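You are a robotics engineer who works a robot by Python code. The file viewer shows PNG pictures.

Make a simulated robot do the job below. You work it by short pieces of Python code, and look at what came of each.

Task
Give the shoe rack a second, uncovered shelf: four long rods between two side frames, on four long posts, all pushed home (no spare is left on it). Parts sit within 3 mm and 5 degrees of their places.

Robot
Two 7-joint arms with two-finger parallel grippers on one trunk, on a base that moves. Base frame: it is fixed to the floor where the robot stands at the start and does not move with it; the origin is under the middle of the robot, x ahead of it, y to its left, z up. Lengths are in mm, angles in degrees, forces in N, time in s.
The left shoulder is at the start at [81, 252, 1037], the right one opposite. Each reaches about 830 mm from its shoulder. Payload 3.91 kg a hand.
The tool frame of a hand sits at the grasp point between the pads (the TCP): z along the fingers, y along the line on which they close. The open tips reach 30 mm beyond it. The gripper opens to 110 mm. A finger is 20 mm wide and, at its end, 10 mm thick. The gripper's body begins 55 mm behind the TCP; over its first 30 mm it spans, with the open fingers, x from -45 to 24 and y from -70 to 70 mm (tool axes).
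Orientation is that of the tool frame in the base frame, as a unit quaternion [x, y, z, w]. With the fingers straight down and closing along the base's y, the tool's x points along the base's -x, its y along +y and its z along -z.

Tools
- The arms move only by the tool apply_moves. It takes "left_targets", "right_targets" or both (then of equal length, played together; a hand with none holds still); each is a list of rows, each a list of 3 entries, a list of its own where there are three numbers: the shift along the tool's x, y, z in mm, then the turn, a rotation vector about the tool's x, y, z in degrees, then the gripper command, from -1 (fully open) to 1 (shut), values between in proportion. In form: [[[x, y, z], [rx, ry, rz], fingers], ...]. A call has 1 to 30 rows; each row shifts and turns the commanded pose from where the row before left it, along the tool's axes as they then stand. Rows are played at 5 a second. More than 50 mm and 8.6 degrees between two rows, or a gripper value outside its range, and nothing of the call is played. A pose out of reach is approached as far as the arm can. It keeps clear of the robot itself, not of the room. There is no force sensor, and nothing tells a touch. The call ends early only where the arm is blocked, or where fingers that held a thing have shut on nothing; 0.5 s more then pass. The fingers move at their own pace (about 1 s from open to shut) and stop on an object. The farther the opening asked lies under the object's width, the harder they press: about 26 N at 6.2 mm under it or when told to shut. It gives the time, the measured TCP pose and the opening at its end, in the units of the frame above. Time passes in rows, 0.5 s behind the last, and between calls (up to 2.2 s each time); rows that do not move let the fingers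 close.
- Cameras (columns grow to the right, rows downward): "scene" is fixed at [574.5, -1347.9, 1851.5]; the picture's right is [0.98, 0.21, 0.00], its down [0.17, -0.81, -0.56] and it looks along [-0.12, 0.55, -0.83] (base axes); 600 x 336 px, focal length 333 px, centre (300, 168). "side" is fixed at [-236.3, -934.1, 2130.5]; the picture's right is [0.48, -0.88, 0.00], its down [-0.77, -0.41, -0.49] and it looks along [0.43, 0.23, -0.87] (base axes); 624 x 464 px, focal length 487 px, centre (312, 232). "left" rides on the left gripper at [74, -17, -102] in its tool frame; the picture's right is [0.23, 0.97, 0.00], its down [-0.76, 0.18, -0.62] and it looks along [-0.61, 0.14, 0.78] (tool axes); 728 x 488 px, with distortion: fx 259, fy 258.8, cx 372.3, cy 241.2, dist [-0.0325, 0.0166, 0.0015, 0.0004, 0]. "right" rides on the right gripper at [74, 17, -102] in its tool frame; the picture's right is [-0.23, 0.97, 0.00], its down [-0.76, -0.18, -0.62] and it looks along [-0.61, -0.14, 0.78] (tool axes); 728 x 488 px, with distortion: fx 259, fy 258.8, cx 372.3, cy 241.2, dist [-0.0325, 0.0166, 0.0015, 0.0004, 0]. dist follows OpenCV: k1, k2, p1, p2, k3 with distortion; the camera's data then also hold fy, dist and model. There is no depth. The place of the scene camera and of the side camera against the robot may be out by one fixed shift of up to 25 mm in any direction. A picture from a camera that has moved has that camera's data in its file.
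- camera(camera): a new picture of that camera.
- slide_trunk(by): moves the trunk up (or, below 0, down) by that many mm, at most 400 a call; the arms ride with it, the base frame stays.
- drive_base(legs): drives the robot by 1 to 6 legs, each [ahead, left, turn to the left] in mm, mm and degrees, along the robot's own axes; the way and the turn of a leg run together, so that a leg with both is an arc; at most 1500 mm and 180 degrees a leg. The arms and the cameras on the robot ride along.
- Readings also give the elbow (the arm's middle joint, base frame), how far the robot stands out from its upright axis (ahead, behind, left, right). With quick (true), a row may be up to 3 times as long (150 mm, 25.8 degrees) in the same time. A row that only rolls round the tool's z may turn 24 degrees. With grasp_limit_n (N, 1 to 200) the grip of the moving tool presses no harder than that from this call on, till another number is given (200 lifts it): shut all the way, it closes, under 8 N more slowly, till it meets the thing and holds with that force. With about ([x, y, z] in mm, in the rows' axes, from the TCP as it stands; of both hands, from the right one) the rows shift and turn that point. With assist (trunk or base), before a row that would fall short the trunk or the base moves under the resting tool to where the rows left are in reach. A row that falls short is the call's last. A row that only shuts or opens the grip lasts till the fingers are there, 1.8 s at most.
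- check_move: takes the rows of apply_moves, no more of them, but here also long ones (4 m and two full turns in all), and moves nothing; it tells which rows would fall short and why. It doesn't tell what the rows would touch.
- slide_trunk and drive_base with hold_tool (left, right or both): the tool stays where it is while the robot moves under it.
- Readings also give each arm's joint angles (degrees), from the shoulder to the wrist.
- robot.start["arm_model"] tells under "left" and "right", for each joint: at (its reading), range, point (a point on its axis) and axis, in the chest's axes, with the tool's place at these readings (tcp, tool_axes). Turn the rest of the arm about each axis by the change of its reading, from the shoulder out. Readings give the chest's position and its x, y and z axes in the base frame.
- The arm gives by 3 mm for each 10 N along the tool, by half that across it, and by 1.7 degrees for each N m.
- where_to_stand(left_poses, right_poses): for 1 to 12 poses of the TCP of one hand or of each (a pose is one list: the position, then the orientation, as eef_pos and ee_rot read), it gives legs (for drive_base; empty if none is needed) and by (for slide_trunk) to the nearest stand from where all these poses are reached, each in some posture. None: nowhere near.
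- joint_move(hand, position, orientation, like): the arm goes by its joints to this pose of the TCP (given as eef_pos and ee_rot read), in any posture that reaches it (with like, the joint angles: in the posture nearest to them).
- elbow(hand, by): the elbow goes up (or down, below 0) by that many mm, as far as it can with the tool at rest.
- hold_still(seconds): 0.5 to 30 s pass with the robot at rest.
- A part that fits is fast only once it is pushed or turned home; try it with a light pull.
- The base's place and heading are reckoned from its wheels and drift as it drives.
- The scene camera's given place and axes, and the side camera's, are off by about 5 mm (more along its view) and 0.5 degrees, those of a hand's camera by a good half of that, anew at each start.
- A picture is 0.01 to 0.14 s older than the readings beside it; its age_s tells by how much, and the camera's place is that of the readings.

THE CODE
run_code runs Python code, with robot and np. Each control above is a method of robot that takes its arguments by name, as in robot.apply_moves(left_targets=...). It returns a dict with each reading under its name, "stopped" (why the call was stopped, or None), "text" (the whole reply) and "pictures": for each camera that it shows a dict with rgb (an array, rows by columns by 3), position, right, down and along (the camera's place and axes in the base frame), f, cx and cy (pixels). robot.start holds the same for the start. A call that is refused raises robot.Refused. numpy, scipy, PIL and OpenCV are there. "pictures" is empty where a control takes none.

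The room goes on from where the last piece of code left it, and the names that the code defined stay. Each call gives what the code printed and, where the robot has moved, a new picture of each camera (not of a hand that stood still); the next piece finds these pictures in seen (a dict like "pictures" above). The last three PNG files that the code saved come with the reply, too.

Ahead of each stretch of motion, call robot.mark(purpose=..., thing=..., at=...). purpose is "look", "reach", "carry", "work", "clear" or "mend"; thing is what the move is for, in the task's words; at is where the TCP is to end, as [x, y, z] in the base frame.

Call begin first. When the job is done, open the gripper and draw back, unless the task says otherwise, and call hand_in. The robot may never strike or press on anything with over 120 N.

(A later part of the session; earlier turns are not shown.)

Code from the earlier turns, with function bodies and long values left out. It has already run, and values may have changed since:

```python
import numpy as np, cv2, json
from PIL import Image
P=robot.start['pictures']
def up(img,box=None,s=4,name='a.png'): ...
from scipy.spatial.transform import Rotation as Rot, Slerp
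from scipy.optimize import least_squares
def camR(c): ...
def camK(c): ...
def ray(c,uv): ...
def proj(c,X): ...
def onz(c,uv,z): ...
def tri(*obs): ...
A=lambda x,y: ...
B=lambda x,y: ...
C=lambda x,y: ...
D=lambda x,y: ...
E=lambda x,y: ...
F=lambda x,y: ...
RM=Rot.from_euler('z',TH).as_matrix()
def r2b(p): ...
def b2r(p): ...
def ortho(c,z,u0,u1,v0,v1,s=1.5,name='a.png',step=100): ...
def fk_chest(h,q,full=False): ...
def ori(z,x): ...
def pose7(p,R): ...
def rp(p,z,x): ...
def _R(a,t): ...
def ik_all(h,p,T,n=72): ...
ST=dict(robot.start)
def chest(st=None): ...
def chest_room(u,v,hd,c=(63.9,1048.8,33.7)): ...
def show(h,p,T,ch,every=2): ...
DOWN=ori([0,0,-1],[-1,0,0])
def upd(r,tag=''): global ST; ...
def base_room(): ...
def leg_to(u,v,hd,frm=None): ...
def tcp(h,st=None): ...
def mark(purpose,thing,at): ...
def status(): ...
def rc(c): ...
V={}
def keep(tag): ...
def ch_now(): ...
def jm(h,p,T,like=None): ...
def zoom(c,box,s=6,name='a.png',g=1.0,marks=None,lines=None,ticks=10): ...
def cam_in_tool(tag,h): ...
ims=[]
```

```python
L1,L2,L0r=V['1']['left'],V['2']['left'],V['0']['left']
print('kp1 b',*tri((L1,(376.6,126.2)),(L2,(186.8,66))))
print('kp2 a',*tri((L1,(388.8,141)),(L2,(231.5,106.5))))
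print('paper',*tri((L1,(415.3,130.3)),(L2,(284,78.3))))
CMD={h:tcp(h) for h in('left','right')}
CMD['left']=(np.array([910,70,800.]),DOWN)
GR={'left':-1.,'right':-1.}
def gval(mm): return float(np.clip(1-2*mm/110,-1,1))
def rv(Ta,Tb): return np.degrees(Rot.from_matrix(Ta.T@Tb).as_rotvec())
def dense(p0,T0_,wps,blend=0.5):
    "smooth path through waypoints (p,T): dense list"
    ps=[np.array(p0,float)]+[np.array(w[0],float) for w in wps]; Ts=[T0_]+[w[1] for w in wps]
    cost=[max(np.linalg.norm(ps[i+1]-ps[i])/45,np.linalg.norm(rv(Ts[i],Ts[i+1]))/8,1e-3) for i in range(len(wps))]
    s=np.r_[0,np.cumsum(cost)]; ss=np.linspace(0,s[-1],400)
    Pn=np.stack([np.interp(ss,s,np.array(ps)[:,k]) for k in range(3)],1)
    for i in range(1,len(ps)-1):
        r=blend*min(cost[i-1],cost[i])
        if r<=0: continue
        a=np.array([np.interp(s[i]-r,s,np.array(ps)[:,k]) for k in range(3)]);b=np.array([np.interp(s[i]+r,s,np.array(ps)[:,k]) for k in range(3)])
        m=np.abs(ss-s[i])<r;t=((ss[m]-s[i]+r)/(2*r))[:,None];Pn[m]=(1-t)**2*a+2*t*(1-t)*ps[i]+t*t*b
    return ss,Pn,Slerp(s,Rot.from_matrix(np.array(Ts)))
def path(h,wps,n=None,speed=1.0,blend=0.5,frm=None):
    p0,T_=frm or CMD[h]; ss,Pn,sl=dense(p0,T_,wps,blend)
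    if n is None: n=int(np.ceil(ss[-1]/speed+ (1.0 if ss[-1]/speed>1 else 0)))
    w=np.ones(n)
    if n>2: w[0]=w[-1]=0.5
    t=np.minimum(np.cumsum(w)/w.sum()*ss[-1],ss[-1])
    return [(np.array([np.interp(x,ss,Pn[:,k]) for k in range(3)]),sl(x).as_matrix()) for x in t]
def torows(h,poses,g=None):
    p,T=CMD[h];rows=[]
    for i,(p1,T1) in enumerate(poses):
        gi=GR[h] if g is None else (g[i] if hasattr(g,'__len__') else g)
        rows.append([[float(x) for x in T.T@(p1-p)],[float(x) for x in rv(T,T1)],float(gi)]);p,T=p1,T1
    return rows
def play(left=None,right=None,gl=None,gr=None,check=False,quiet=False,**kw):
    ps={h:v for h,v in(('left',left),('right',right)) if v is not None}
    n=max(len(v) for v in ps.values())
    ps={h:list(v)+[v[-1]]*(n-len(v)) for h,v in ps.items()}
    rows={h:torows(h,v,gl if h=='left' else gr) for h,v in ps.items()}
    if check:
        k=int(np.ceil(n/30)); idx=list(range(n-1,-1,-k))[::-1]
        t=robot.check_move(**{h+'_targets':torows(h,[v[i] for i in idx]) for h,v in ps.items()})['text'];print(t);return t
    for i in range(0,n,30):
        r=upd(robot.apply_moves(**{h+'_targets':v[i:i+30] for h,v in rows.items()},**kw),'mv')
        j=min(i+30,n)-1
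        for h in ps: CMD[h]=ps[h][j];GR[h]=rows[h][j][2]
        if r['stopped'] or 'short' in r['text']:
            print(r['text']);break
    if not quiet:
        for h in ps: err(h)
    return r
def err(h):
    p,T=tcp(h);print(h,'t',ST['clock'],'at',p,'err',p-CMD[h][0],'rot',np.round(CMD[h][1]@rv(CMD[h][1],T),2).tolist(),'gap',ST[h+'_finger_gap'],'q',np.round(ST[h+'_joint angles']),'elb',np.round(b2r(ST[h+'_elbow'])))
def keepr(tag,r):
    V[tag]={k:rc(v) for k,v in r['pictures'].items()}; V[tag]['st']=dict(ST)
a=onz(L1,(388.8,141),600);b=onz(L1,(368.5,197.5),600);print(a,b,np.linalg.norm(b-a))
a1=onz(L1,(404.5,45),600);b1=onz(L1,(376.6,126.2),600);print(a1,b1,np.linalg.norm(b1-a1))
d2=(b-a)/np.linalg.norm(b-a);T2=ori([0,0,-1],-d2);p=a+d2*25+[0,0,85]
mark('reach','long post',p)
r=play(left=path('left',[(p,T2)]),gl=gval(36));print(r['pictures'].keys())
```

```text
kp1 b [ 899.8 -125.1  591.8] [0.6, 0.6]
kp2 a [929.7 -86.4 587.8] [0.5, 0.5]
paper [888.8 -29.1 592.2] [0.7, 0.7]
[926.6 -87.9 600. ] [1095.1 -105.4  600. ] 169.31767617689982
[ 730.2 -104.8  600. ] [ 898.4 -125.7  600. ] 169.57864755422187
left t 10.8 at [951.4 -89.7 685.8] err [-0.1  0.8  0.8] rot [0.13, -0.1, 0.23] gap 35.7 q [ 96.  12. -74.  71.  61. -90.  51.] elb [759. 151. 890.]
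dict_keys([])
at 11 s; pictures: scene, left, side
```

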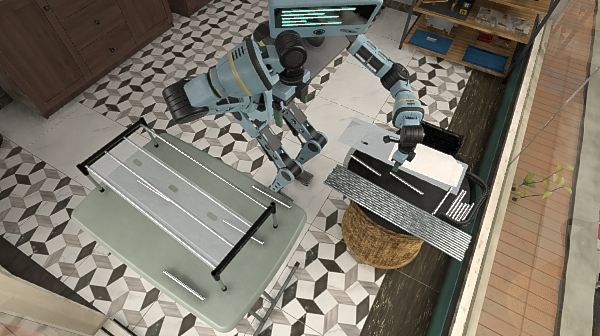

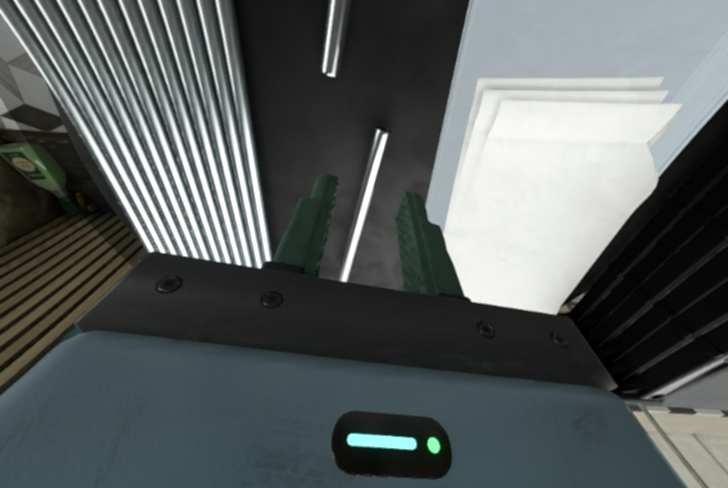

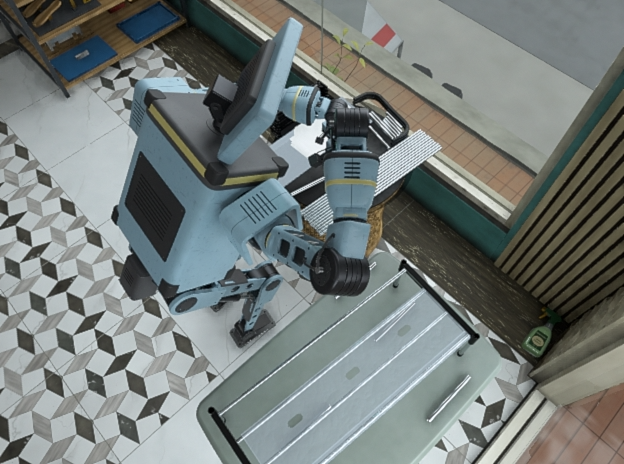

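```python
keep('3')
mark('reach','long post',[725,-225,730])
r=jm('right',[725,-225,730],DOWN,[85,25,-75,110,55,-100,80]);CMD['right']=(np.array([725,-225,730.]),DOWN);status()
zoom(V['3']['left'],(290,50,510,250),6,'a.png',0.7)
```

```text
Traceback (most recent call last):
  File "code12", line 4, in <module>
    r=jm('right',[725,-225,730],DOWN,[85,25,-75,110,55,-100,80]);CMD['right']=(np.array([725,-225,730.]),DOWN);status()
  File "code8", line 16, in jm
    return upd(robot.joint_move(hand=h,position=q[:3],orientation=q[3:],**kw),'jm')
               ~~~~~~~~~~~~~~~~^^^^^^^^^^^^^^^^^^^^^^^^^^^^^^^^^^^^^^^^^^^^^^
Refused: it found no way there; nothing moved
at 11 s; pictures: scene, side
```

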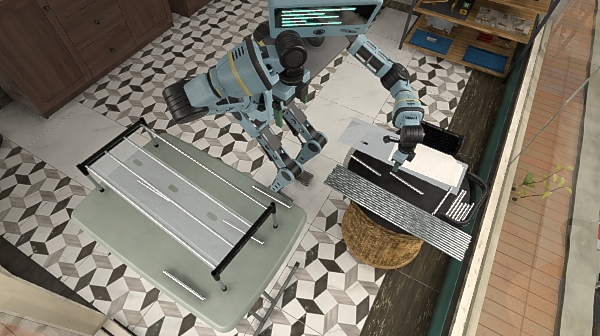

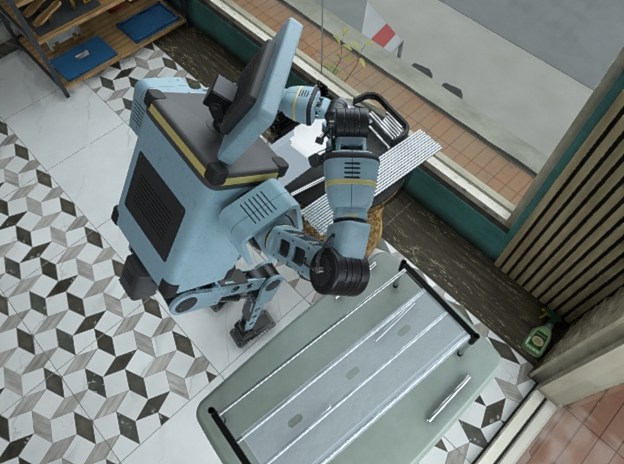

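```python
zoom(V['3']['left'],(300,115,440,235),10,'a.png',0.6)
zoom(V['3']['left'],(300,50,520,120),6,'b.png',0.7)
show('right',[725,-225,730],DOWN,ch_now())
```

```text
right [725, -225, 730] n 20
    80 [  85.   29.  -75.  127.   60. -105.   89.] elbow [ 695. -525.  853.]
    80 [  85.   29.  -75.  127. -120.  105.  -91.] elbow [ 695. -525.  853.]
    100 [105.  30. -95. 127.  69. -89.  97.] elbow [ 736. -533.  938.]
    100 [ 105.   30.  -95.  127. -111.   89.  -83.] elbow [ 736. -533.  938.]
    120 [ 124.   26. -114.  127.   75.  -71.  103.] elbow [ 762. -512. 1027.]
    120 [ 124.   26. -114.  127. -105.   71.  -77.] elbow [ 762. -512. 1027.]
at 11 s; pictures: a.png, b.png
```

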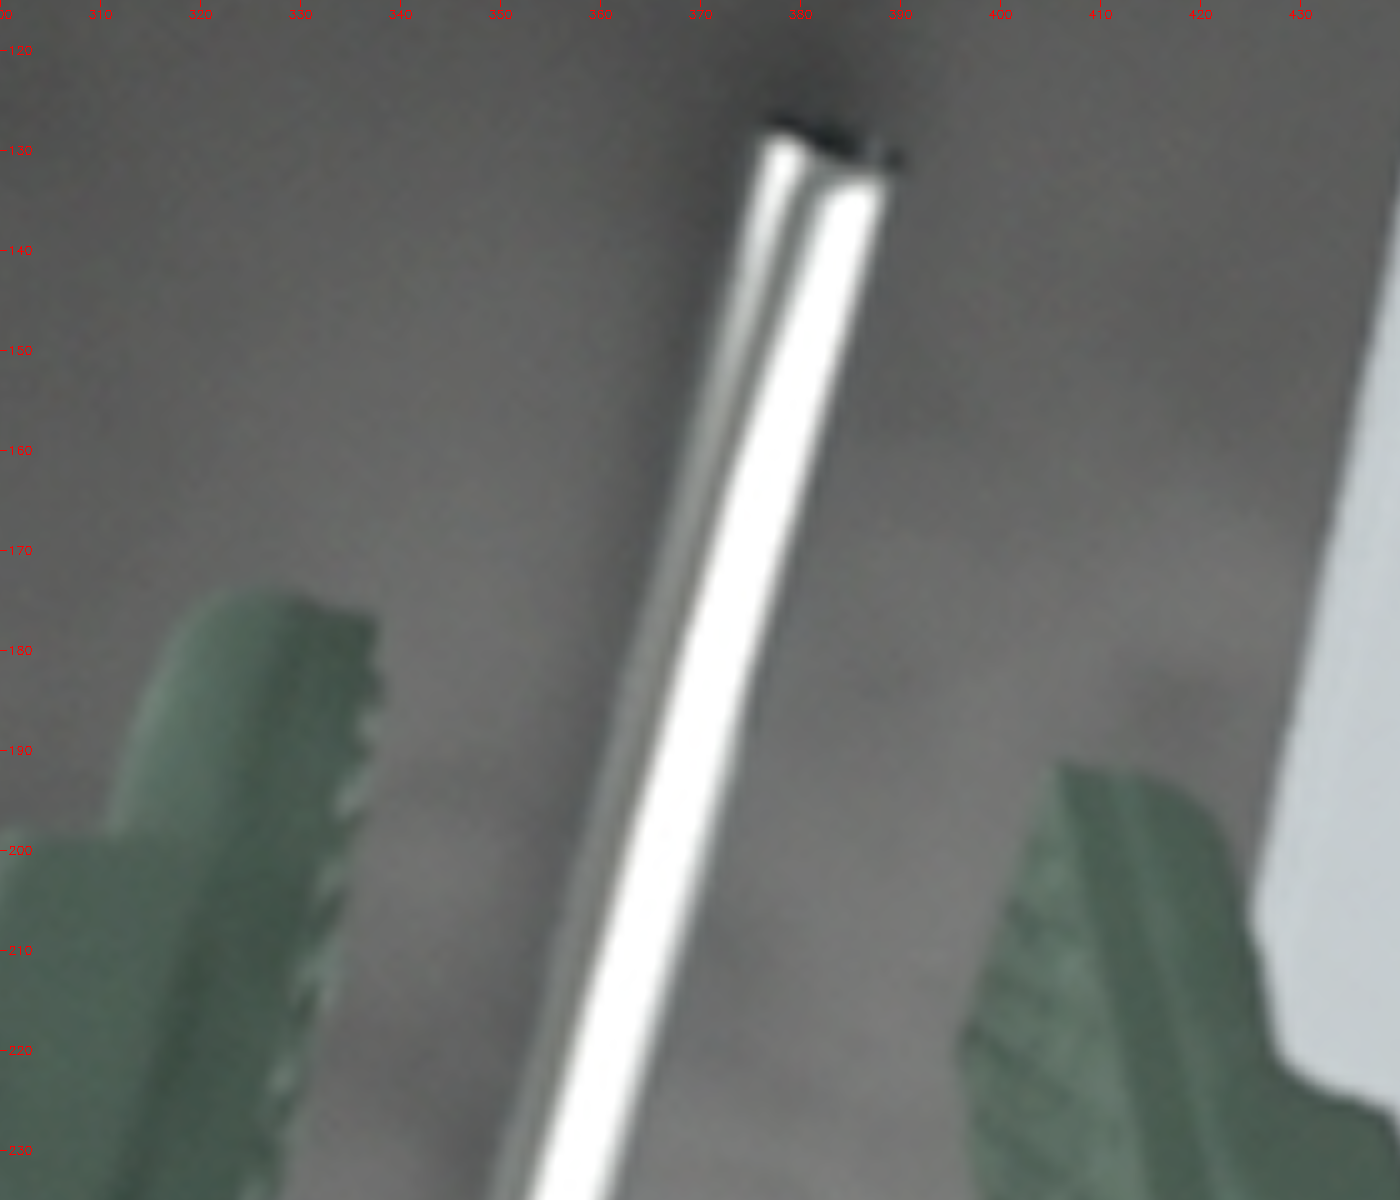

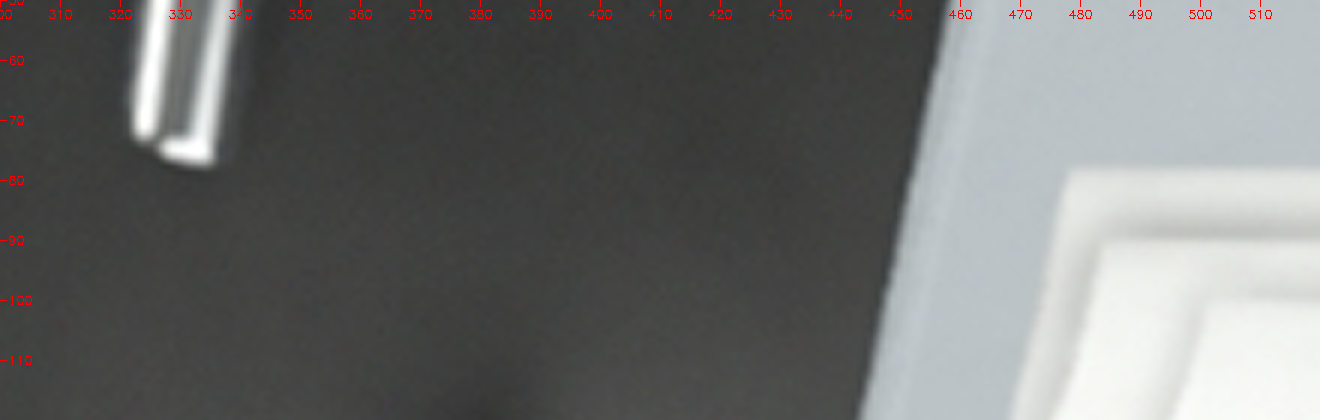

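```python
NOM={'left':dict(position=np.array([73.6,-17.2,-102.3]),R=np.array([[0.2276,0.9738,0],[-0.7608,0.1778,-0.6242],[-0.6078,0.1421,0.7813]])),
     'right':dict(position=np.array([73.6,17.2,-102.3]),R=np.array([[-0.2276,0.9738,0],[-0.7608,-0.1778,-0.6242],[-0.6078,-0.1421,0.7813]]))}
for h in NOM: NOM[h]['R']=Rot.from_matrix(NOM[h]['R']).as_matrix()
CAL={'left':np.zeros(6),'right':np.zeros(6)}   # shift (camera axes, mm), turn (camera axes, deg)
def corr(c,x):
    d=dict(c);R=Rot.from_matrix(camR(c)).as_matrix(); d['position']=c['position']+R.T@x[:3]
    R=cv2.Rodrigues(np.radians(x[3:6]))[0].T@R; d['right'],d['down'],d['along']=R; return d
def toolcam(h,x=None):
    c=dict(P[h]);c['position']=NOM[h]['position'];c['right'],c['down'],c['along']=NOM[h]['R']
    return corr(c,CAL[h] if x is None else x)
def cam(tag,h): return corr(V[tag][h],CAL[h])
FO={'left':[(1,-1,110,(267.3,162.2)),(-1,-1,110,(267.8,194.5)),(1,1,110,(466.3,204.7)),(-1,1,110,(453,230.7)),(1,-1,36,(338.3,177)),(1,1,36,(405.3,190.8)),(-1,1,36,(395.3,220))],
    'right':[(1,-1,110,(273.3,212.5)),(-1,-1,110,(287.5,237.5)),(1,1,110,(469.7,171.2)),(-1,1,110,(470,202))]}
def fres(xl,xr,g):
    out=[]
    for h,x in(('left',xl),('right',xr)):
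        c=toolcam(h,x)
        for sx,sy,gap,uv in FO[h]: out+=list((proj(c,[sx*(10+g[1]),sy*(gap/2+g[0]),30+g[2]])[0]-uv)/0.4)
        out+=list(x/[3,3,5,.3,.3,.3])
    return np.r_[out,g/[1,.5,.5]]
s=least_squares(lambda x:fres(x[:6],x[6:12],x[12:]),np.zeros(15));print(np.round(s.x,2).tolist(),s.cost,np.round(np.sqrt(np.diag(np.linalg.inv(s.jac.T@s.jac))),2).tolist())
CAL['left'],CAL['right']=s.x[:6],s.x[6:12]
print(toolcam('left')['position'],toolcam('right')['position'])
L1,L2,L3=[cam(t,'left') for t in '123']
print('kp1 b',*tri((L1,(376.6,126.2)),(L2,(186.8,66)),(L3,(329.7,75))))
print('kp2 a',*tri((L1,(388.8,141)),(L2,(231.5,106.5)),(L3,(383.3,128.7))))
print('paper',*tri((L1,(415.3,130.3)),(L2,(284,78.3)),(L3,(478,78.3))))
print(onz(L3,(356,235),594),onz(L3,(383.3,128.7),594),onz(L3,(376,128.7),594)-onz(L3,(390.5,131.7),594))
print(cam_in_tool('3','left')['position'])
```

```text
[2.02, 0.37, 4.2, 0.06, 0.05, 0.04, 1.08, -3.9, 2.48, 0.03, 0.03, 0.04, 0.68, -0.38, -0.11] 5.268519271467941 [0.69, 0.79, 0.77, 0.28, 0.24, 0.12, 0.83, 0.8, 0.73, 0.28, 0.28, 0.12, 0.2, 0.09, 0.49]
[ 71.2 -14.6 -99.2] [ 74.8  18.6 -97.9]
kp1 b [ 901.3 -122.2  588.9] [0.6, 0.3, 0.4]
kp2 a [930.9 -83.1 585.5] [0.7, 0.1, 0.6]
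paper [890.5 -26.2 588.6] [0.6, 0.4, 0.3]
[1024.4  -93.9  594. ] [928.3 -83.3 594. ] [ -0.7 -10.5   0. ]
[  73.7  -17.9 -102.2]
at 11 s; pictures: none, as the robot has not moved
```

```python
a=onz(L3,(383.3,128.7),587);b=onz(L3,(356,235),587);d2=(b-a)/np.linalg.norm(b-a);print(a,d2.tolist())
T2=ori([0,0,-1],-d2);p=a+d2*65;p[2]=614
mark('reach','long post',p)
r=play(left=path('left',[(p+[0,0,25],T2),(p,T2)],speed=0.5))
```

```text
[930.1 -82.8 587. ] [0.9939466061617795, -0.10986420754495088, 0.0]
left t 12.2 at [992.7 -90.  615. ] err [-2.  -0.1  1. ] rot [0.0, 0.0, 0.01] gap 35.7 q [ 94.   2. -74.  44.  59. -78.  36.] elb [755.  89. 880.]
at 12 s; pictures: scene, left, side
```

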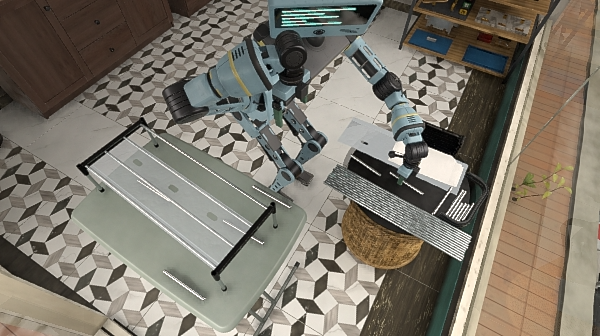

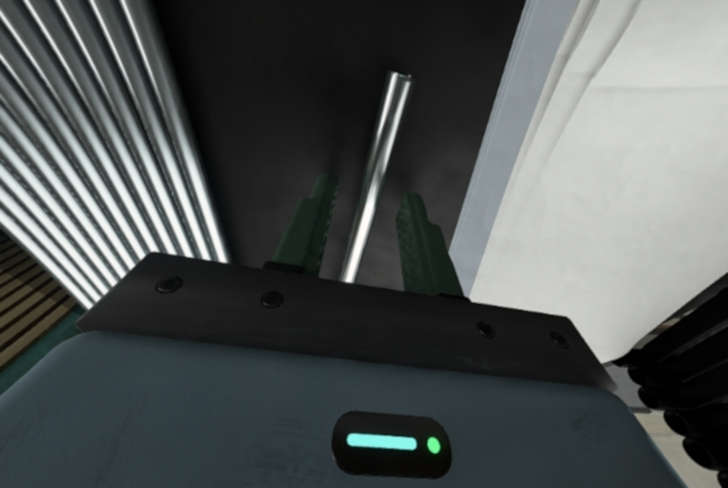

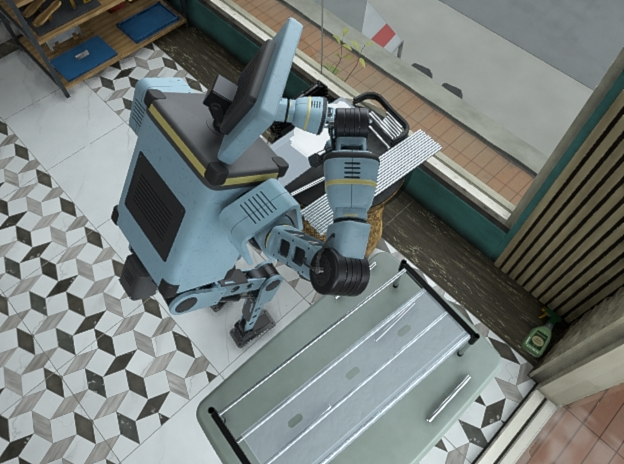

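```python
keep('4');L4=cam('4','left')
def tcp_cam(tag,h):
    c=V[tag][h];T=Rot.from_matrix(camR(c).T@NOM[h]['R']).as_matrix();return c['position']-T@NOM[h]['position'],T
print(tcp_cam('4','left')[0],CMD['left'][0],tcp_cam('3','left')[0])
zoom(L4,(300,55,440,235),8,'a.png',0.55)
print(tri((L2,(231.5,106.5)),(L3,(383.3,128.7)),(L4,(401.5,73))))
```

```text
[993.5 -89.4 614.4] [994.7 -89.9 614. ] [951.2 -90.6 685.7]
(array([930.7, -82.6, 586.1]), [0.2, 0.3, 0.5])
at 12 s; pictures: a.png
```

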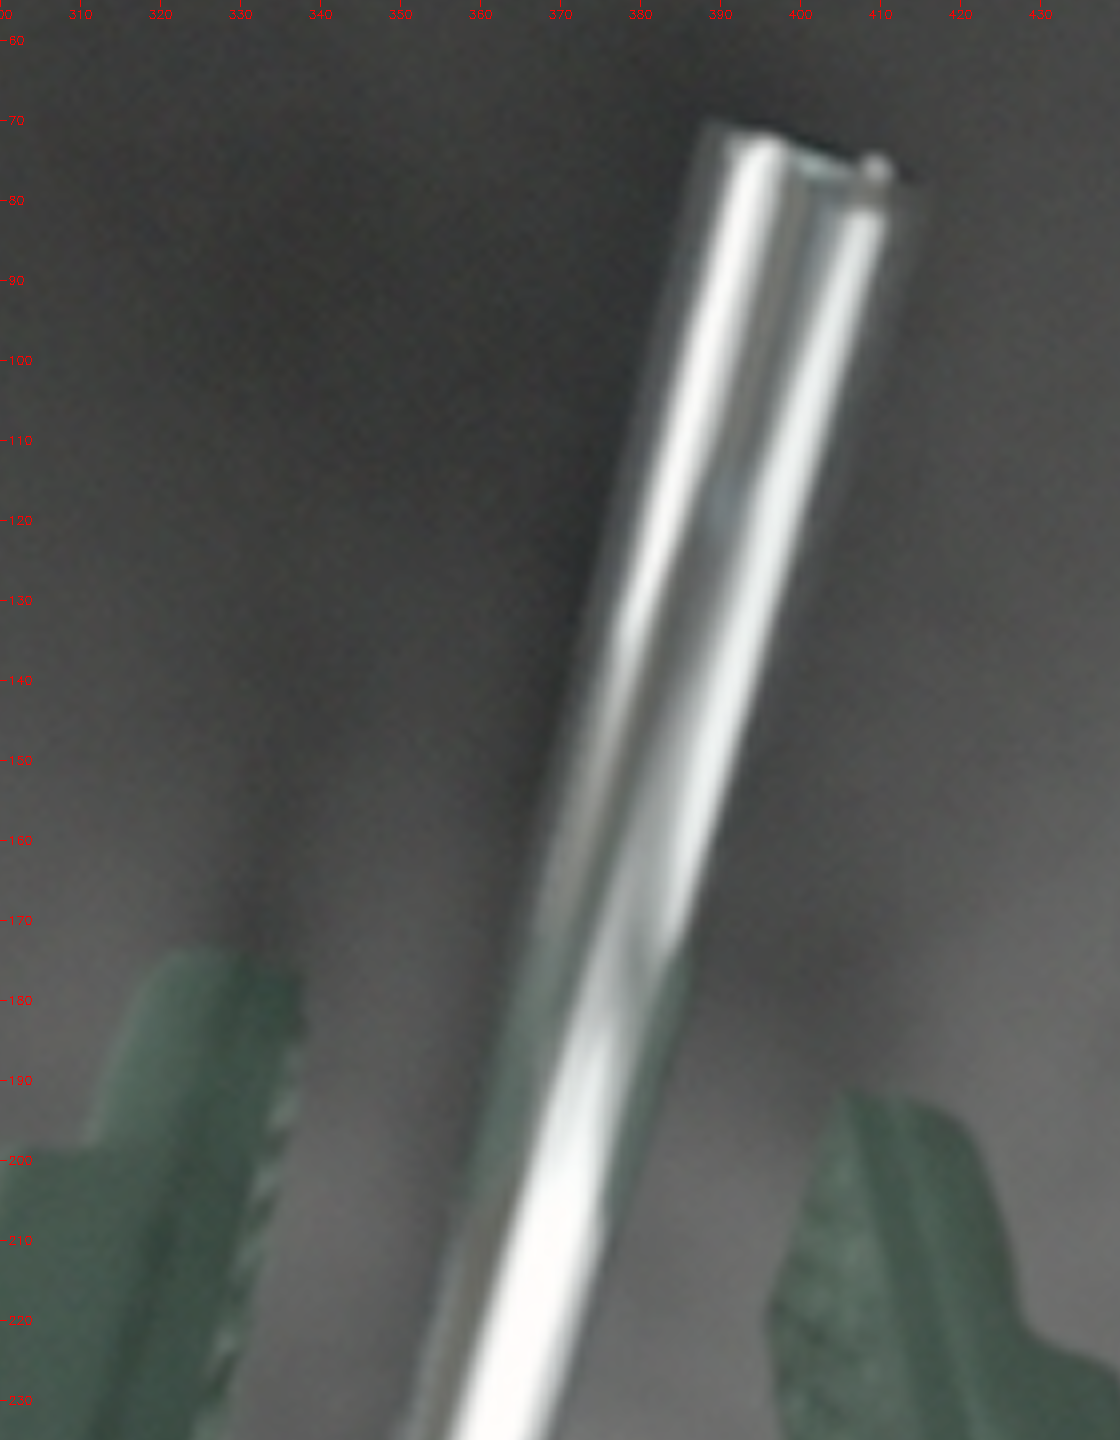

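```python
p=CMD['left'][0].copy();p[2]=610.5
mark('reach','long post',p)
r=play(left=[(p,T2),(p,T2)],gl=[gval(36),1])
```

```text
left t 13.1 at [994.8 -89.7 609.2] err [ 0.1  0.2 -1.3] rot [0.02, -0.11, 0.01] gap 11.3 q [ 94.   1. -74.  42.  59. -78.  36.] elb [752.  90. 881.]
at 13 s; pictures: scene, left, side
```

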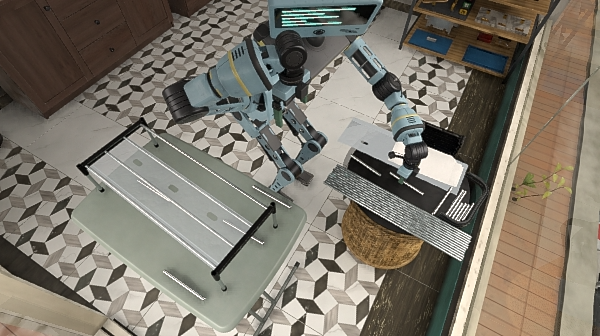

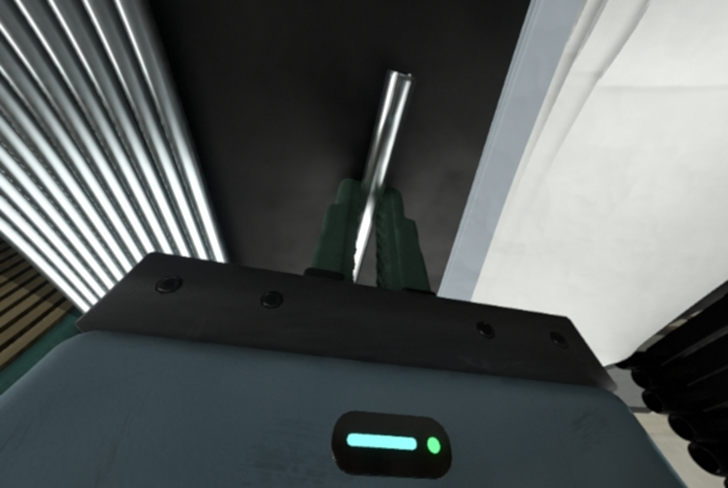

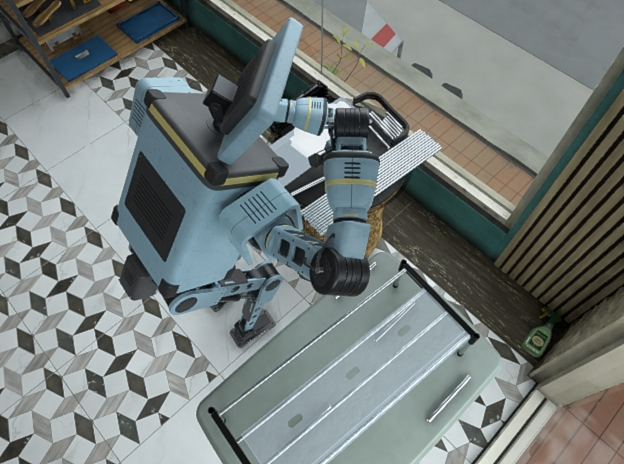

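```python
keep('5');print(tcp_cam('5','left')[0])
def hp(yaw,pitch):
    "hand pointing along yaw (room, deg), pitched down, camera below"
    y,p=np.radians([yaw,pitch]); z=np.array([np.cos(p)*np.cos(y),np.cos(p)*np.sin(y),-np.sin(p)]); x=np.array([-np.sin(p)*np.cos(y),-np.sin(p)*np.sin(y),-np.cos(p)])
    return ori(z,x)
p=CMD['left'][0];pc=np.array([940,195,950.])
pa=path('left',[(p+[-5,0,170],T2),(pc,hp(-30,45))])
play(left=pa,check=True)
mark('carry','long post',pc)
r=play(left=pa)
mark('reach','long post',[765,-200,730])
try:
    r=jm('right',[765,-200,730],DOWN,[85,22,-75,115,55,-100,80]);CMD['right']=(np.array([765,-200,730.]),DOWN)
except robot.Refused as e: print(e)
status()
```

```text
[995.  -90.5 610.4]
every row is in reach
left t 16.2 at [938.4 196.6 950.6] err [-1.6  1.6  0.6] rot [0.17, -0.29, -0.06] gap 11.3 q [ 94.  74. -47. 116.  81. -62.  10.] elb [574. 429. 999.]
it found no way there; nothing moved
t 16.2 base [ 378.3 -135.3   -1. ] trunk [-298.0, 216.0] out [589.0, 316.0, 640.0, 609.0]
left [938.4 196.6 950.6] z [0.616, -0.352, -0.705] x [-0.608, 0.356, -0.709] gap 11.3 q [ 94.  74. -47. 116.  81. -62.  10.] elb [574. 429. 999.]
right [ 655.3 -462.8 1157.1] z [0.0, 0.0, -1.0] x [-1.0, 0.019, 0.0] gap 110.2 q [  37.  120.   45.  119.  -37.  110. -130.] elb [ 455. -663. 1220.]
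at 16 s; pictures: scene, left, side
```

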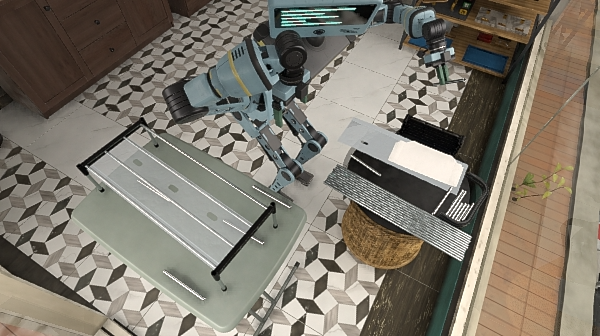

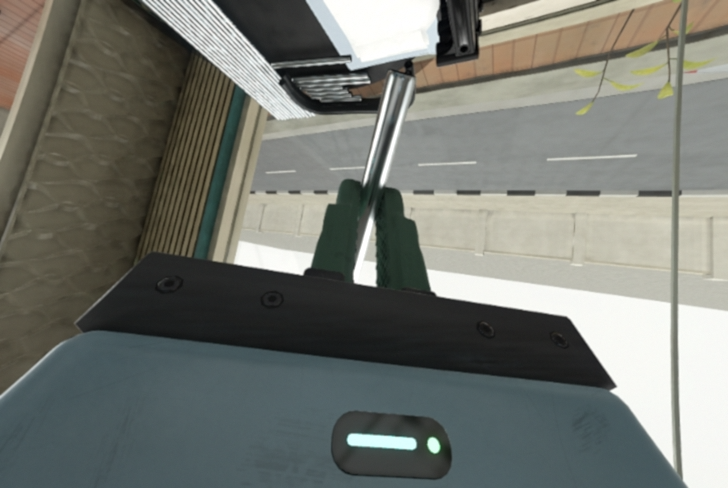

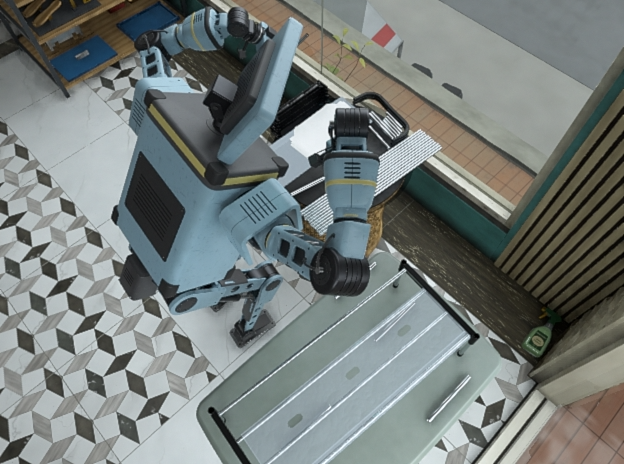

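```python
keep('6')
def fk_room(h,q,ch=None):
    ch=ch or ch_now();p,T,Pp,_=fk_chest(h,q,True);return ch[0]+ch[1]@p,ch[1]@T,ch[0]+Pp@ch[1].T
def jdev(h,q1,verbose=False):
    q0=np.array(ST[h+'_joint angles']);F_=[fk_room(h,q0+(q1-q0)*t) for t in np.linspace(0,1,13)]
    a,b=F_[0][0],F_[-1][0];d=b-a
    dev=[np.linalg.norm(f[0]-a-d*np.clip((f[0]-a)@d/(d@d),0,1)) for f in F_]
    if verbose:
        for f in F_: print(np.round(f[0]),np.round(f[2][3]),np.round(f[2][5]))
    return max(dev),min(f[0][2] for f in F_)
for goal in([765,-200,730],[780,-250,800],[780,-330,850],[800,-200,850],[760,-330,750]):
    c=ch_now();S=ik_all('right',c[1].T@(np.array(goal)-c[0]),c[1].T@DOWN,36)
    print(goal)
    for q,e,ph in S:
        if q[5]<0 and 50<ph<135: print('  ',np.round(q),np.round(jdev('right',q)))
play(right=path('right',[([765,-200,730],DOWN)]),check=True)
```

```text
[765, -200, 730]
   [  80.   21.  -66.  118.   54. -112.   80.] [304. 730.]
   [  88.   24.  -74.  118.   61. -104.   85.] [295. 730.]
   [ 97.  25. -84. 118.  66. -96.  89.] [285. 730.]
   [106.  25. -93. 118.  71. -88.  92.] [275. 730.]
   [ 115.   24. -103.  118.   75.  -80.   95.] [267. 730.]
   [ 124.   22. -112.  118.   79.  -71.   97.] [264. 730.]
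   [ 131.   18. -120.  118.   83.  -62.   98.] [263. 730.]
[780, -250, 800]
   [  95.   31.  -68.  123.   72. -108.   83.] [275. 800.]
   [105.  34. -78. 123.  77. -99.  86.] [266. 800.]
   [115.  34. -89. 123.  81. -90.  87.] [258. 800.]
   [-65. 146.  91. 123.  81. -90.  87.] [294. 800.]
   [ 125.   34. -100.  123.   86.  -81.   89.] [253. 800.]
   [-55. 146.  80. 123.  86. -81.  89.] [285. 800.]
   [ 135.   32. -111.  123.   90.  -72.   89.] [251. 800.]
   [ 143.   28. -121.  123.   94.  -63.   89.] [253. 800.]
[780, -330, 850]
   [ 102.   46.  -65.  129.   84. -106.   77.] [251. 850.]
   [115.  49. -79. 129.  88. -97.  78.] [244. 850.]
   [-65. 131. 101. 129.  88. -97.  78.] [300. 850.]
   [128.  49. -94. 129.  91. -88.  78.] [239. 850.]
   [-52. 131.  86. 129.  91. -88.  78.] [290. 850.]
   [ 141.   48. -109.  129.   95.  -78.   77.] [237. 850.]
   [-39. 132.  71. 129.  95. -78.  77.] [281. 850.]
   [ 152.   44. -122.  129.   99.  -69.   76.] [238. 850.]
   [-28. 136.  58. 129.  99. -69.  76.] [273. 850.]
   [ 161.   39. -133.  129.  104.  -60.   74.] [243. 850.]
   [-19. 141.  47. 129. 104. -60.  74.] [267. 850.]
[800, -200, 850]
   [ 100.   20.  -64.  115.   76. -114.   86.] [302. 850.]
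   [ 108.   23.  -73.  115.   81. -106.   88.] [292. 850.]
   [117.  25. -82. 115.  86. -97.  89.] [283. 850.]
   [126.  25. -92. 115.  91. -89.  89.] [275. 850.]
   [ 135.   24. -101.  115.   96.  -80.   88.] [268. 850.]
   [ 143.   22. -110.  115.  101.  -71.   87.] [266. 850.]
[760, -330, 750]
   [  78.   44.  -58.  130.   63. -107.   71.] [259. 750.]
   [ 89.  48. -71. 130.  68. -98.  75.] [251. 750.]
   [102.  50. -85. 130.  72. -90.  78.] [244. 750.]
   [ 115.   49. -100.  130.   75.  -81.   81.] [238. 750.]
   [-65. 131.  80. 130.  75. -81.  81.] [284. 750.]
   [ 128.   47. -115.  130.   78.  -72.   83.] [235. 750.]
   [-52. 133.  65. 130.  78. -72.  83.] [274. 750.]
   [ 138.   42. -127.  130.   81.  -63.   85.] [236. 750.]
   [-42. 138.  53. 130.  81. -63.  85.] [264. 750.]
   [ 147.   36. -137.  130.   84.  -53.   87.] [242. 750.]
   [-33. 144.  43. 130.  84. -53.  87.] [256. 750.]
right hand would fall short: row 11, 12, 13 (row 11: joint 2 at its end (1 is at the shoulder); short by 18.0 mm and 0.0 degrees; another posture of the arm reaches the last pose; with assist the robot looks for a place from which the rows are in reach)
at 16 s; pictures: scene, side
```

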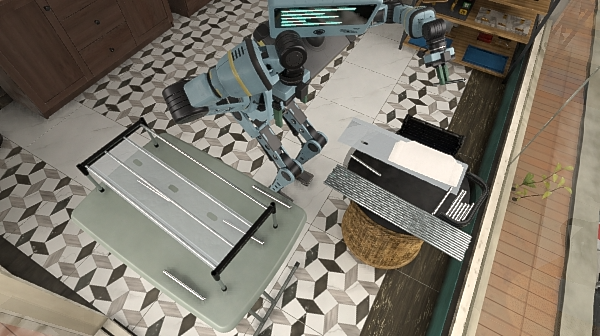

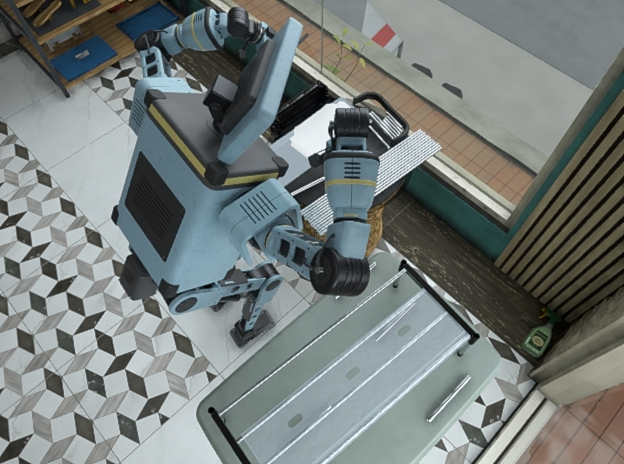

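```python
q0=np.array(ST['right_joint angles']);q1=np.array([97,25,-84,118,66,-96,89.])
qm=q0+(q1-q0)*0.72;print(qm);print(jdev('right',qm,True));pm,Tm,_=fk_room('right',qm);Tm=Rot.from_matrix(Tm).as_matrix();print(Tm.T)
```

```text
[ 80.1  51.6 -47.8 118.2  37.1 -38.5  27.8]
[ 655. -462. 1158.] [ 458. -664. 1223.] [ 655. -462. 1348.]
[ 670. -442. 1147.] [ 452. -682. 1192.] [ 667. -505. 1326.]
[ 689. -424. 1150.] [ 451. -697. 1160.] [ 679. -542. 1298.]
[ 713. -413. 1162.] [ 453. -708. 1126.] [ 692. -572. 1265.]
[ 742. -412. 1179.] [ 459. -716. 1092.] [ 708. -593. 1228.]
[ 777. -421. 1191.] [ 469. -719. 1059.] [ 725. -603. 1188.]
[ 818. -435. 1193.] [ 484. -719. 1027.] [ 743. -604. 1148.]
[ 862. -448. 1179.] [ 501. -714.  997.] [ 762. -594. 1110.]
[ 906. -451. 1148.] [ 522. -706.  969.] [ 781. -574. 1074.]
[ 945. -441. 1102.] [ 546. -693.  945.] [ 798. -544. 1042.]
[ 974. -413. 1045.] [ 571. -678.  925.] [ 812. -507. 1014.]
[ 987. -370.  982.] [ 597. -658.  909.] [ 822. -464.  991.]
[ 980. -318.  919.] [ 624. -636.  897.] [ 826. -416.  973.]
(np.float64(153.06855927368935), np.float64(918.608004979157))
[[-0.2 -0.2 -1. ]
 [-0.6  0.8 -0.1]
 [ 0.8  0.5 -0.3]]
at 16 s; pictures: none, as the robot has not moved
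```

```python
def rack_d(p):
    lo=np.array([80,-925,770]);hi=np.array([722,-642,935]);return np.linalg.norm(np.maximum(0,np.maximum(lo-p,p-hi)))
from scipy.optimize import minimize
qg=np.array([115,24,-103,118,75,-80,95.])
def cost(q):
    F_=[fk_room('right',q0+(q-q0)*t) for t in np.linspace(0,1,9)]
    a,b=F_[0][0],F_[-1][0];d=b-a
    dev=max(np.linalg.norm(f[0]-a-d*np.clip((f[0]-a)@d/(d@d),0,1)) for f in F_)
    cl=min(rack_d(f[2][3]) for f in F_)
    return (((q-qg)*[1,2,1,1,1,1,.5])**2).sum()+5*max(0,dev-180)**2+5*max(0,135-cl)**2
s=minimize(cost,q0+(qg-q0)*.8,method='Nelder-Mead',options=dict(maxfev=1500));qm=s.x;print(qm,s.fun);print(jdev('right',qm,True))
pm,Tm,_=fk_room('right',qm);Tm=Rot.from_matrix(Tm).as_matrix();print(Tm.T)
```

```text
[164.4  51.7 -91.3 117.5  65.1 -75.3  84.6] 8097.7022357670085
[ 655. -462. 1158.] [ 458. -664. 1223.] [ 655. -462. 1348.]
[ 663. -437. 1166.] [ 435. -683. 1191.] [ 645. -512. 1339.]
[ 674. -416. 1196.] [ 423. -698. 1155.] [ 639. -553. 1323.]
[ 689. -411. 1242.] [ 424. -709. 1120.] [ 640. -584. 1302.]
[ 707. -422. 1291.] [ 437. -716. 1088.] [ 650. -602. 1280.]
[ 734. -443. 1332.] [ 460. -719. 1063.] [ 667. -606. 1262.]
[ 771. -462. 1357.] [ 490. -718. 1049.] [ 689. -596. 1250.]
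[ 816. -467. 1364.] [ 523. -713. 1046.] [ 712. -573. 1246.]
[ 863. -452. 1354.] [ 557. -703. 1055.] [ 732. -539. 1249.]
[ 903. -421. 1330.] [ 586. -690. 1075.] [ 745. -497. 1257.]
[ 928. -385. 1293.] [ 609. -673. 1106.] [ 752. -452. 1266.]
[ 935. -361. 1250.] [ 621. -654. 1144.] [ 752. -407. 1275.]
[ 924. -360. 1211.] [ 622. -632. 1187.] [ 747. -367. 1282.]
(np.float64(185.89255667442654), np.float64(1158.0951791947882))
[[-0.4  0.3 -0.9]
 [ 0.1  1.   0.3]
 [ 0.9  0.  -0.4]]
at 16 s; pictures: none, as the robot has not moved
```

```python
def jinfo(h,qa,qb):
    F_=[fk_room(h,qa+(qb-qa)*t) for t in np.linspace(0,1,13)]
    a,b=F_[0][0],F_[-1][0];d=b-a
    return round(max(np.linalg.norm(f[0]-a-d*np.clip((f[0]-a)@d/(d@d),0,1)) for f in F_)),round(min(rack_d(f[2][3]) for f in F_)),round(min(f[0][2] for f in F_))
c=ch_now()
def iks(h,p,T,ch=None,n=36):
    c=ch or ch_now();return [(q,c[0]+c[1]@e,ph) for q,e,ph in ik_all(h,c[1].T@(np.array(p)-c[0]),c[1].T@T,n)]
for goal in([765,-200,730],[780,-200,850],[780,-200,950],[780,-150,1000]):
    print(goal)
    for q,e,ph in iks('right',goal,DOWN):
        if q[5]>0 and ph>85 : print('  ',round(ph),np.round(q),np.round(e),jinfo('right',q0,q))
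```

```text
[765, -200, 730]
   90 [  97.   25.  -84.  118. -114.   96.  -91.] [ 732. -506.  899.] (187, 0, 730)
   100 [ 106.   25.  -93.  118. -109.   88.  -88.] [ 748. -507.  941.] (176, 0, 730)
   110 [ 115.   24. -103.  118. -105.   80.  -85.] [ 761. -502.  983.] (165, 0, 730)
   120 [ 124.   22. -112.  118. -101.   71.  -83.] [ 770. -490. 1026.] (153, 12, 730)
   130 [ 131.   18. -120.  118.  -97.   62.  -82.] [ 774. -471. 1066.] (142, 22, 730)
   140 [ 139.   14. -128.  118.  -92.   53.  -81.] [ 774. -447. 1104.] (133, 26, 730)
   150 [ 145.    8. -135.  118.  -88.   44.  -81.] [ 769. -418. 1138.] (124, 30, 730)
   160 [ 151.    2. -141.  118.  -82.   36.  -82.] [ 760. -385. 1167.] (124, 29, 730)
   170 [ 155.   -5. -146.  118.  -74.   27.  -86.] [ 747. -348. 1190.] (158, 27, 730)
[780, -200, 850]
   90 [107.  23. -72. 119. -98. 107. -89.] [ 757. -496.  955.] (171, 0, 850)
   100 [116.  25. -81. 119. -94.  98. -88.] [ 762. -505.  999.] (159, 9, 850)
   110 [125.  25. -91. 119. -89.  89. -88.] [ 763. -508. 1044.] (148, 27, 850)
   120 [ 134.   25. -100.  119.  -85.   80.  -88.] [ 761. -504. 1089.] (136, 41, 850)
   130 [ 143.   22. -109.  119.  -80.   71.  -89.] [ 754. -493. 1132.] (123, 50, 850)
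   140 [ 151.   19. -118.  119.  -74.   63.  -91.] [ 744. -476. 1173.] (113, 57, 850)
   150 [ 158.   15. -126.  119.  -68.   54.  -95.] [ 731. -453. 1210.] (102, 58, 850)
   160 [ 165.   10. -133.  119.  -60.   46. -100.] [ 714. -425. 1241.] (98, 60, 850)
[780, -200, 950]
   100 [122.  22. -70. 116. -82. 108. -86.] [ 769. -492. 1040.] (151, 22, 950)
   110 [131.  24. -79. 116. -78. 100. -88.] [ 762. -503. 1083.] (139, 42, 950)
   120 [140.  25. -89. 116. -73.  91. -90.] [ 751. -507. 1126.] (128, 54, 950)
   130 [149.  25. -98. 116. -68.  83. -93.] [ 737. -504. 1167.] (116, 65, 950)
   140 [ 158.   23. -107.  116.  -63.   75.  -97.] [ 719. -495. 1207.] (104, 71, 950)
   150 [ 166.   20. -116.  116.  -56.   67. -101.] [ 699. -479. 1243.] (94, 75, 950)
[780, -150, 1000]
   110 [131.  13. -71. 106. -77. 108. -85.] [ 778. -441. 1089.] (153, 26, 1000)
   120 [139.  15. -79. 106. -72. 100. -87.] [ 767. -452. 1128.] (140, 41, 1000)
   130 [147.  16. -87. 106. -66.  92. -90.] [ 753. -456. 1166.] (128, 54, 1000)
   140 [155.  16. -96. 106. -61.  85. -94.] [ 734. -455. 1203.] (117, 62, 1000)
   150 [ 162.   15. -105.  106.  -54.   78.  -98.] [ 713. -447. 1238.] (105, 68, 1000)
   160 [ 170.   12. -113.  106.  -47.   71. -104.] [ 689. -434. 1269.] (93, 73, 1000)
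at 16 s; pictures: none, as the robot has not moved
```

```python
mark('reach','long post',[765,-130,730])
r=upd(robot.drive_base(legs=[leg_to(378,0,-1)]))
q0=np.array(ST['right_joint angles']);q1=np.array([100,30,-84,118,68,-94,85.])
qm=q0+(q1-q0)*0.78;print(qm,jinfo('right',q0,qm));pm,Tm,_=fk_room('right',qm);Tm=Rot.from_matrix(Tm).as_matrix();print(pm)
jdev('right',qm,True);status()
```

```text
[ 86.1  49.8 -55.5 118.1  44.8 -49.2  37.8] (182, 84, 878)
[ 962.2 -156.4  877.6]
[ 656. -323. 1158.] [ 458. -525. 1224.] [ 655. -323. 1348.]
[ 671. -301. 1148.] [ 451. -544. 1192.] [ 667. -367. 1326.]
[ 691. -282. 1153.] [ 449. -559. 1159.] [ 679. -406. 1297.]
[ 717. -272. 1170.] [ 452. -570. 1124.] [ 693. -436. 1262.]
[ 749. -274. 1189.] [ 459. -577. 1089.] [ 709. -456. 1223.]
[ 788. -286. 1201.] [ 471. -581. 1055.] [ 727. -465. 1183.]
[ 833. -303. 1199.] [ 487. -579. 1023.] [ 747. -463. 1142.]
[ 881. -315. 1177.] [ 508. -574.  994.] [ 768. -449. 1103.]
[ 927. -315. 1136.] [ 531. -564.  968.] [ 787. -424. 1068.]
[ 964. -296. 1079.] [ 558. -551.  946.] [ 805. -390. 1037.]
[ 985. -258. 1013.] [ 586. -534.  928.] [ 818. -348. 1011.]
[ 985. -209.  943.] [ 614. -513.  916.] [ 826. -301.  990.]
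[ 962. -156.  878.] [ 643. -489.  909.] [ 828. -251.  973.]
t 17.9 base [375.1   3.5  -1.1] trunk [-298.0, 216.0] out [590.0, 316.0, 641.0, 607.0]
left [939.8 335.8 949.2] z [0.616, -0.352, -0.705] x [-0.609, 0.355, -0.709] gap 11.3 q [ 94.  74. -47. 116.  81. -62.  10.] elb [576. 567. 998.]
right [ 654.5 -322.8 1157.8] z [-0.002, -0.002, -1.0] x [-1.0, 0.019, 0.002] gap 110.2 q [  37.  120.   45.  119.  -37.  110. -130.] elb [ 456. -525. 1222.]
at 18 s; pictures: scene, right, left, side
```

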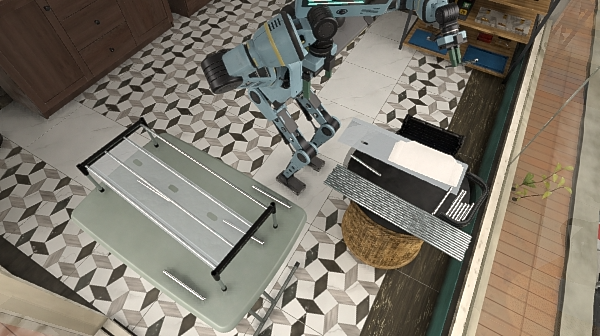

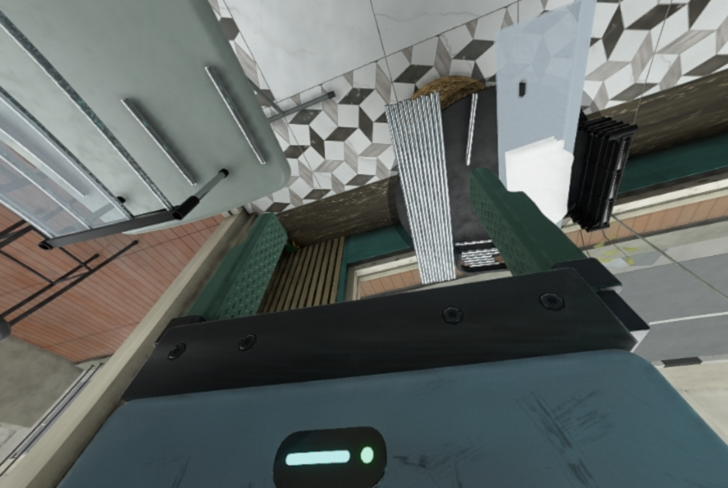

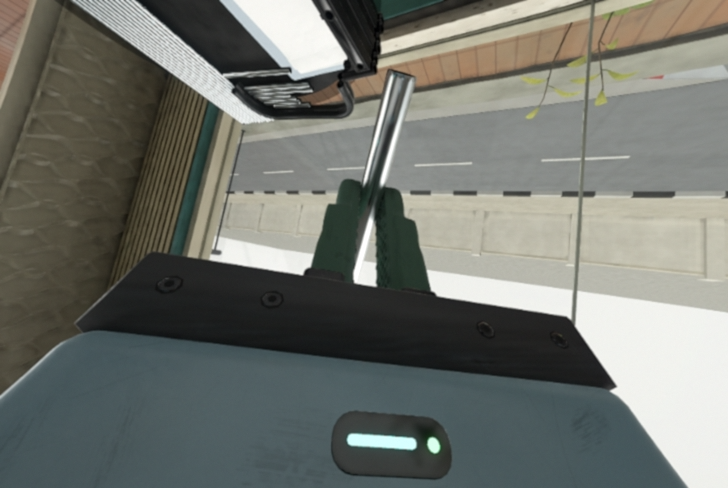

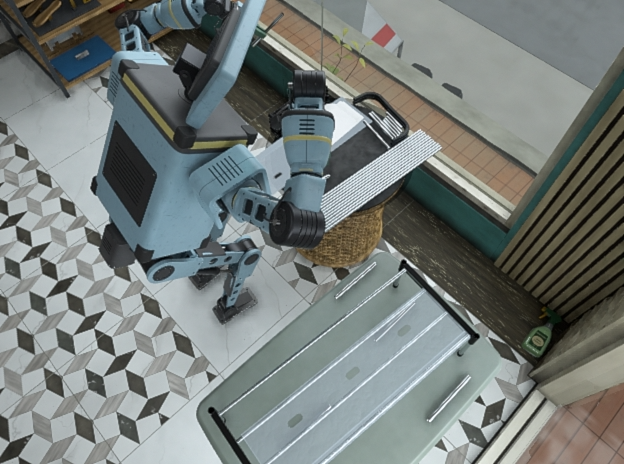

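```python
keep('7')
CMD['left']=tcp_cam('7','left')
r=jm('right',pm,Tm,qm);CMD['right']=(pm,Tm);err('right')
d1=np.array([168.2,-20.9,0]);d1/=np.linalg.norm(d1);T1=ori([0,0,-1],-d1);p=np.array([760,-135,720.])
pa=path('right',[(p,T1)])
if 'every row' in play(right=pa,check=True):
    r=play(right=pa,gr=gval(36))
```

```text
right t 22.7 at [ 961.2 -156.9  878.1] err [-1.  -0.5  0.5] rot [0.16, 0.1, -0.15] gap 110.2 q [ 85.  49. -53. 118.  45. -51.  37.] elb [ 642. -487.  900.]
every row is in reach
right t 25.1 at [ 760.7 -133.7  720.4] err [0.7 1.3 0.4] rot [-0.21, -0.15, -0.16] gap 36.4 q [  83.   36.  -70.  124.   59. -103.   85.] elb [ 672. -425.  856.]
at 25 s; pictures: scene, right, side
```

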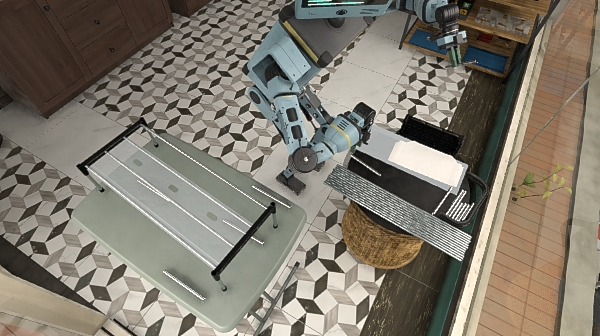

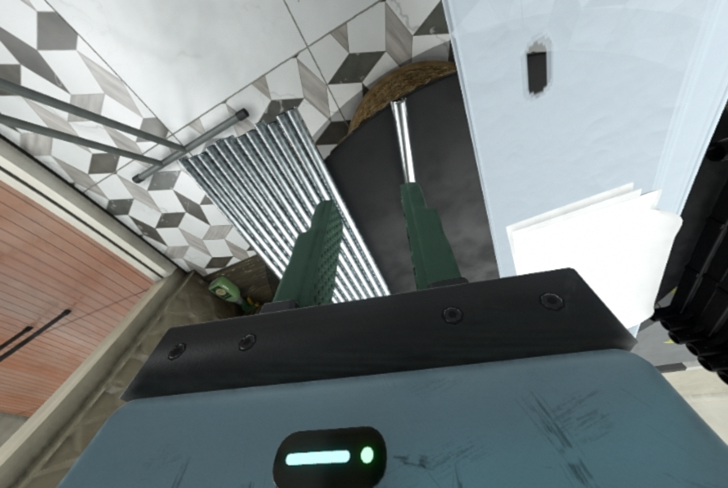

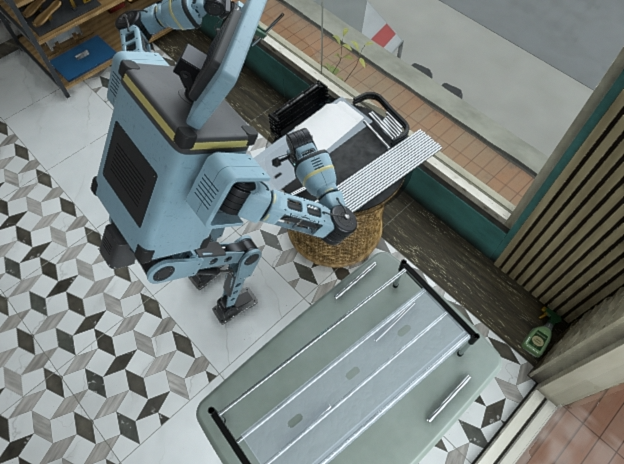

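```python
keep('8');R8=cam('8','right')
zoom(R8,(305,85,445,245),8,'a.png',0.6)
zoom(R8,(170,95,340,215),8,'b.png',0.9)
print(onz(R8,(506,227),588.6))
```

```text
[891.6 -26.7 588.6]
at 25 s; pictures: a.png, b.png
```

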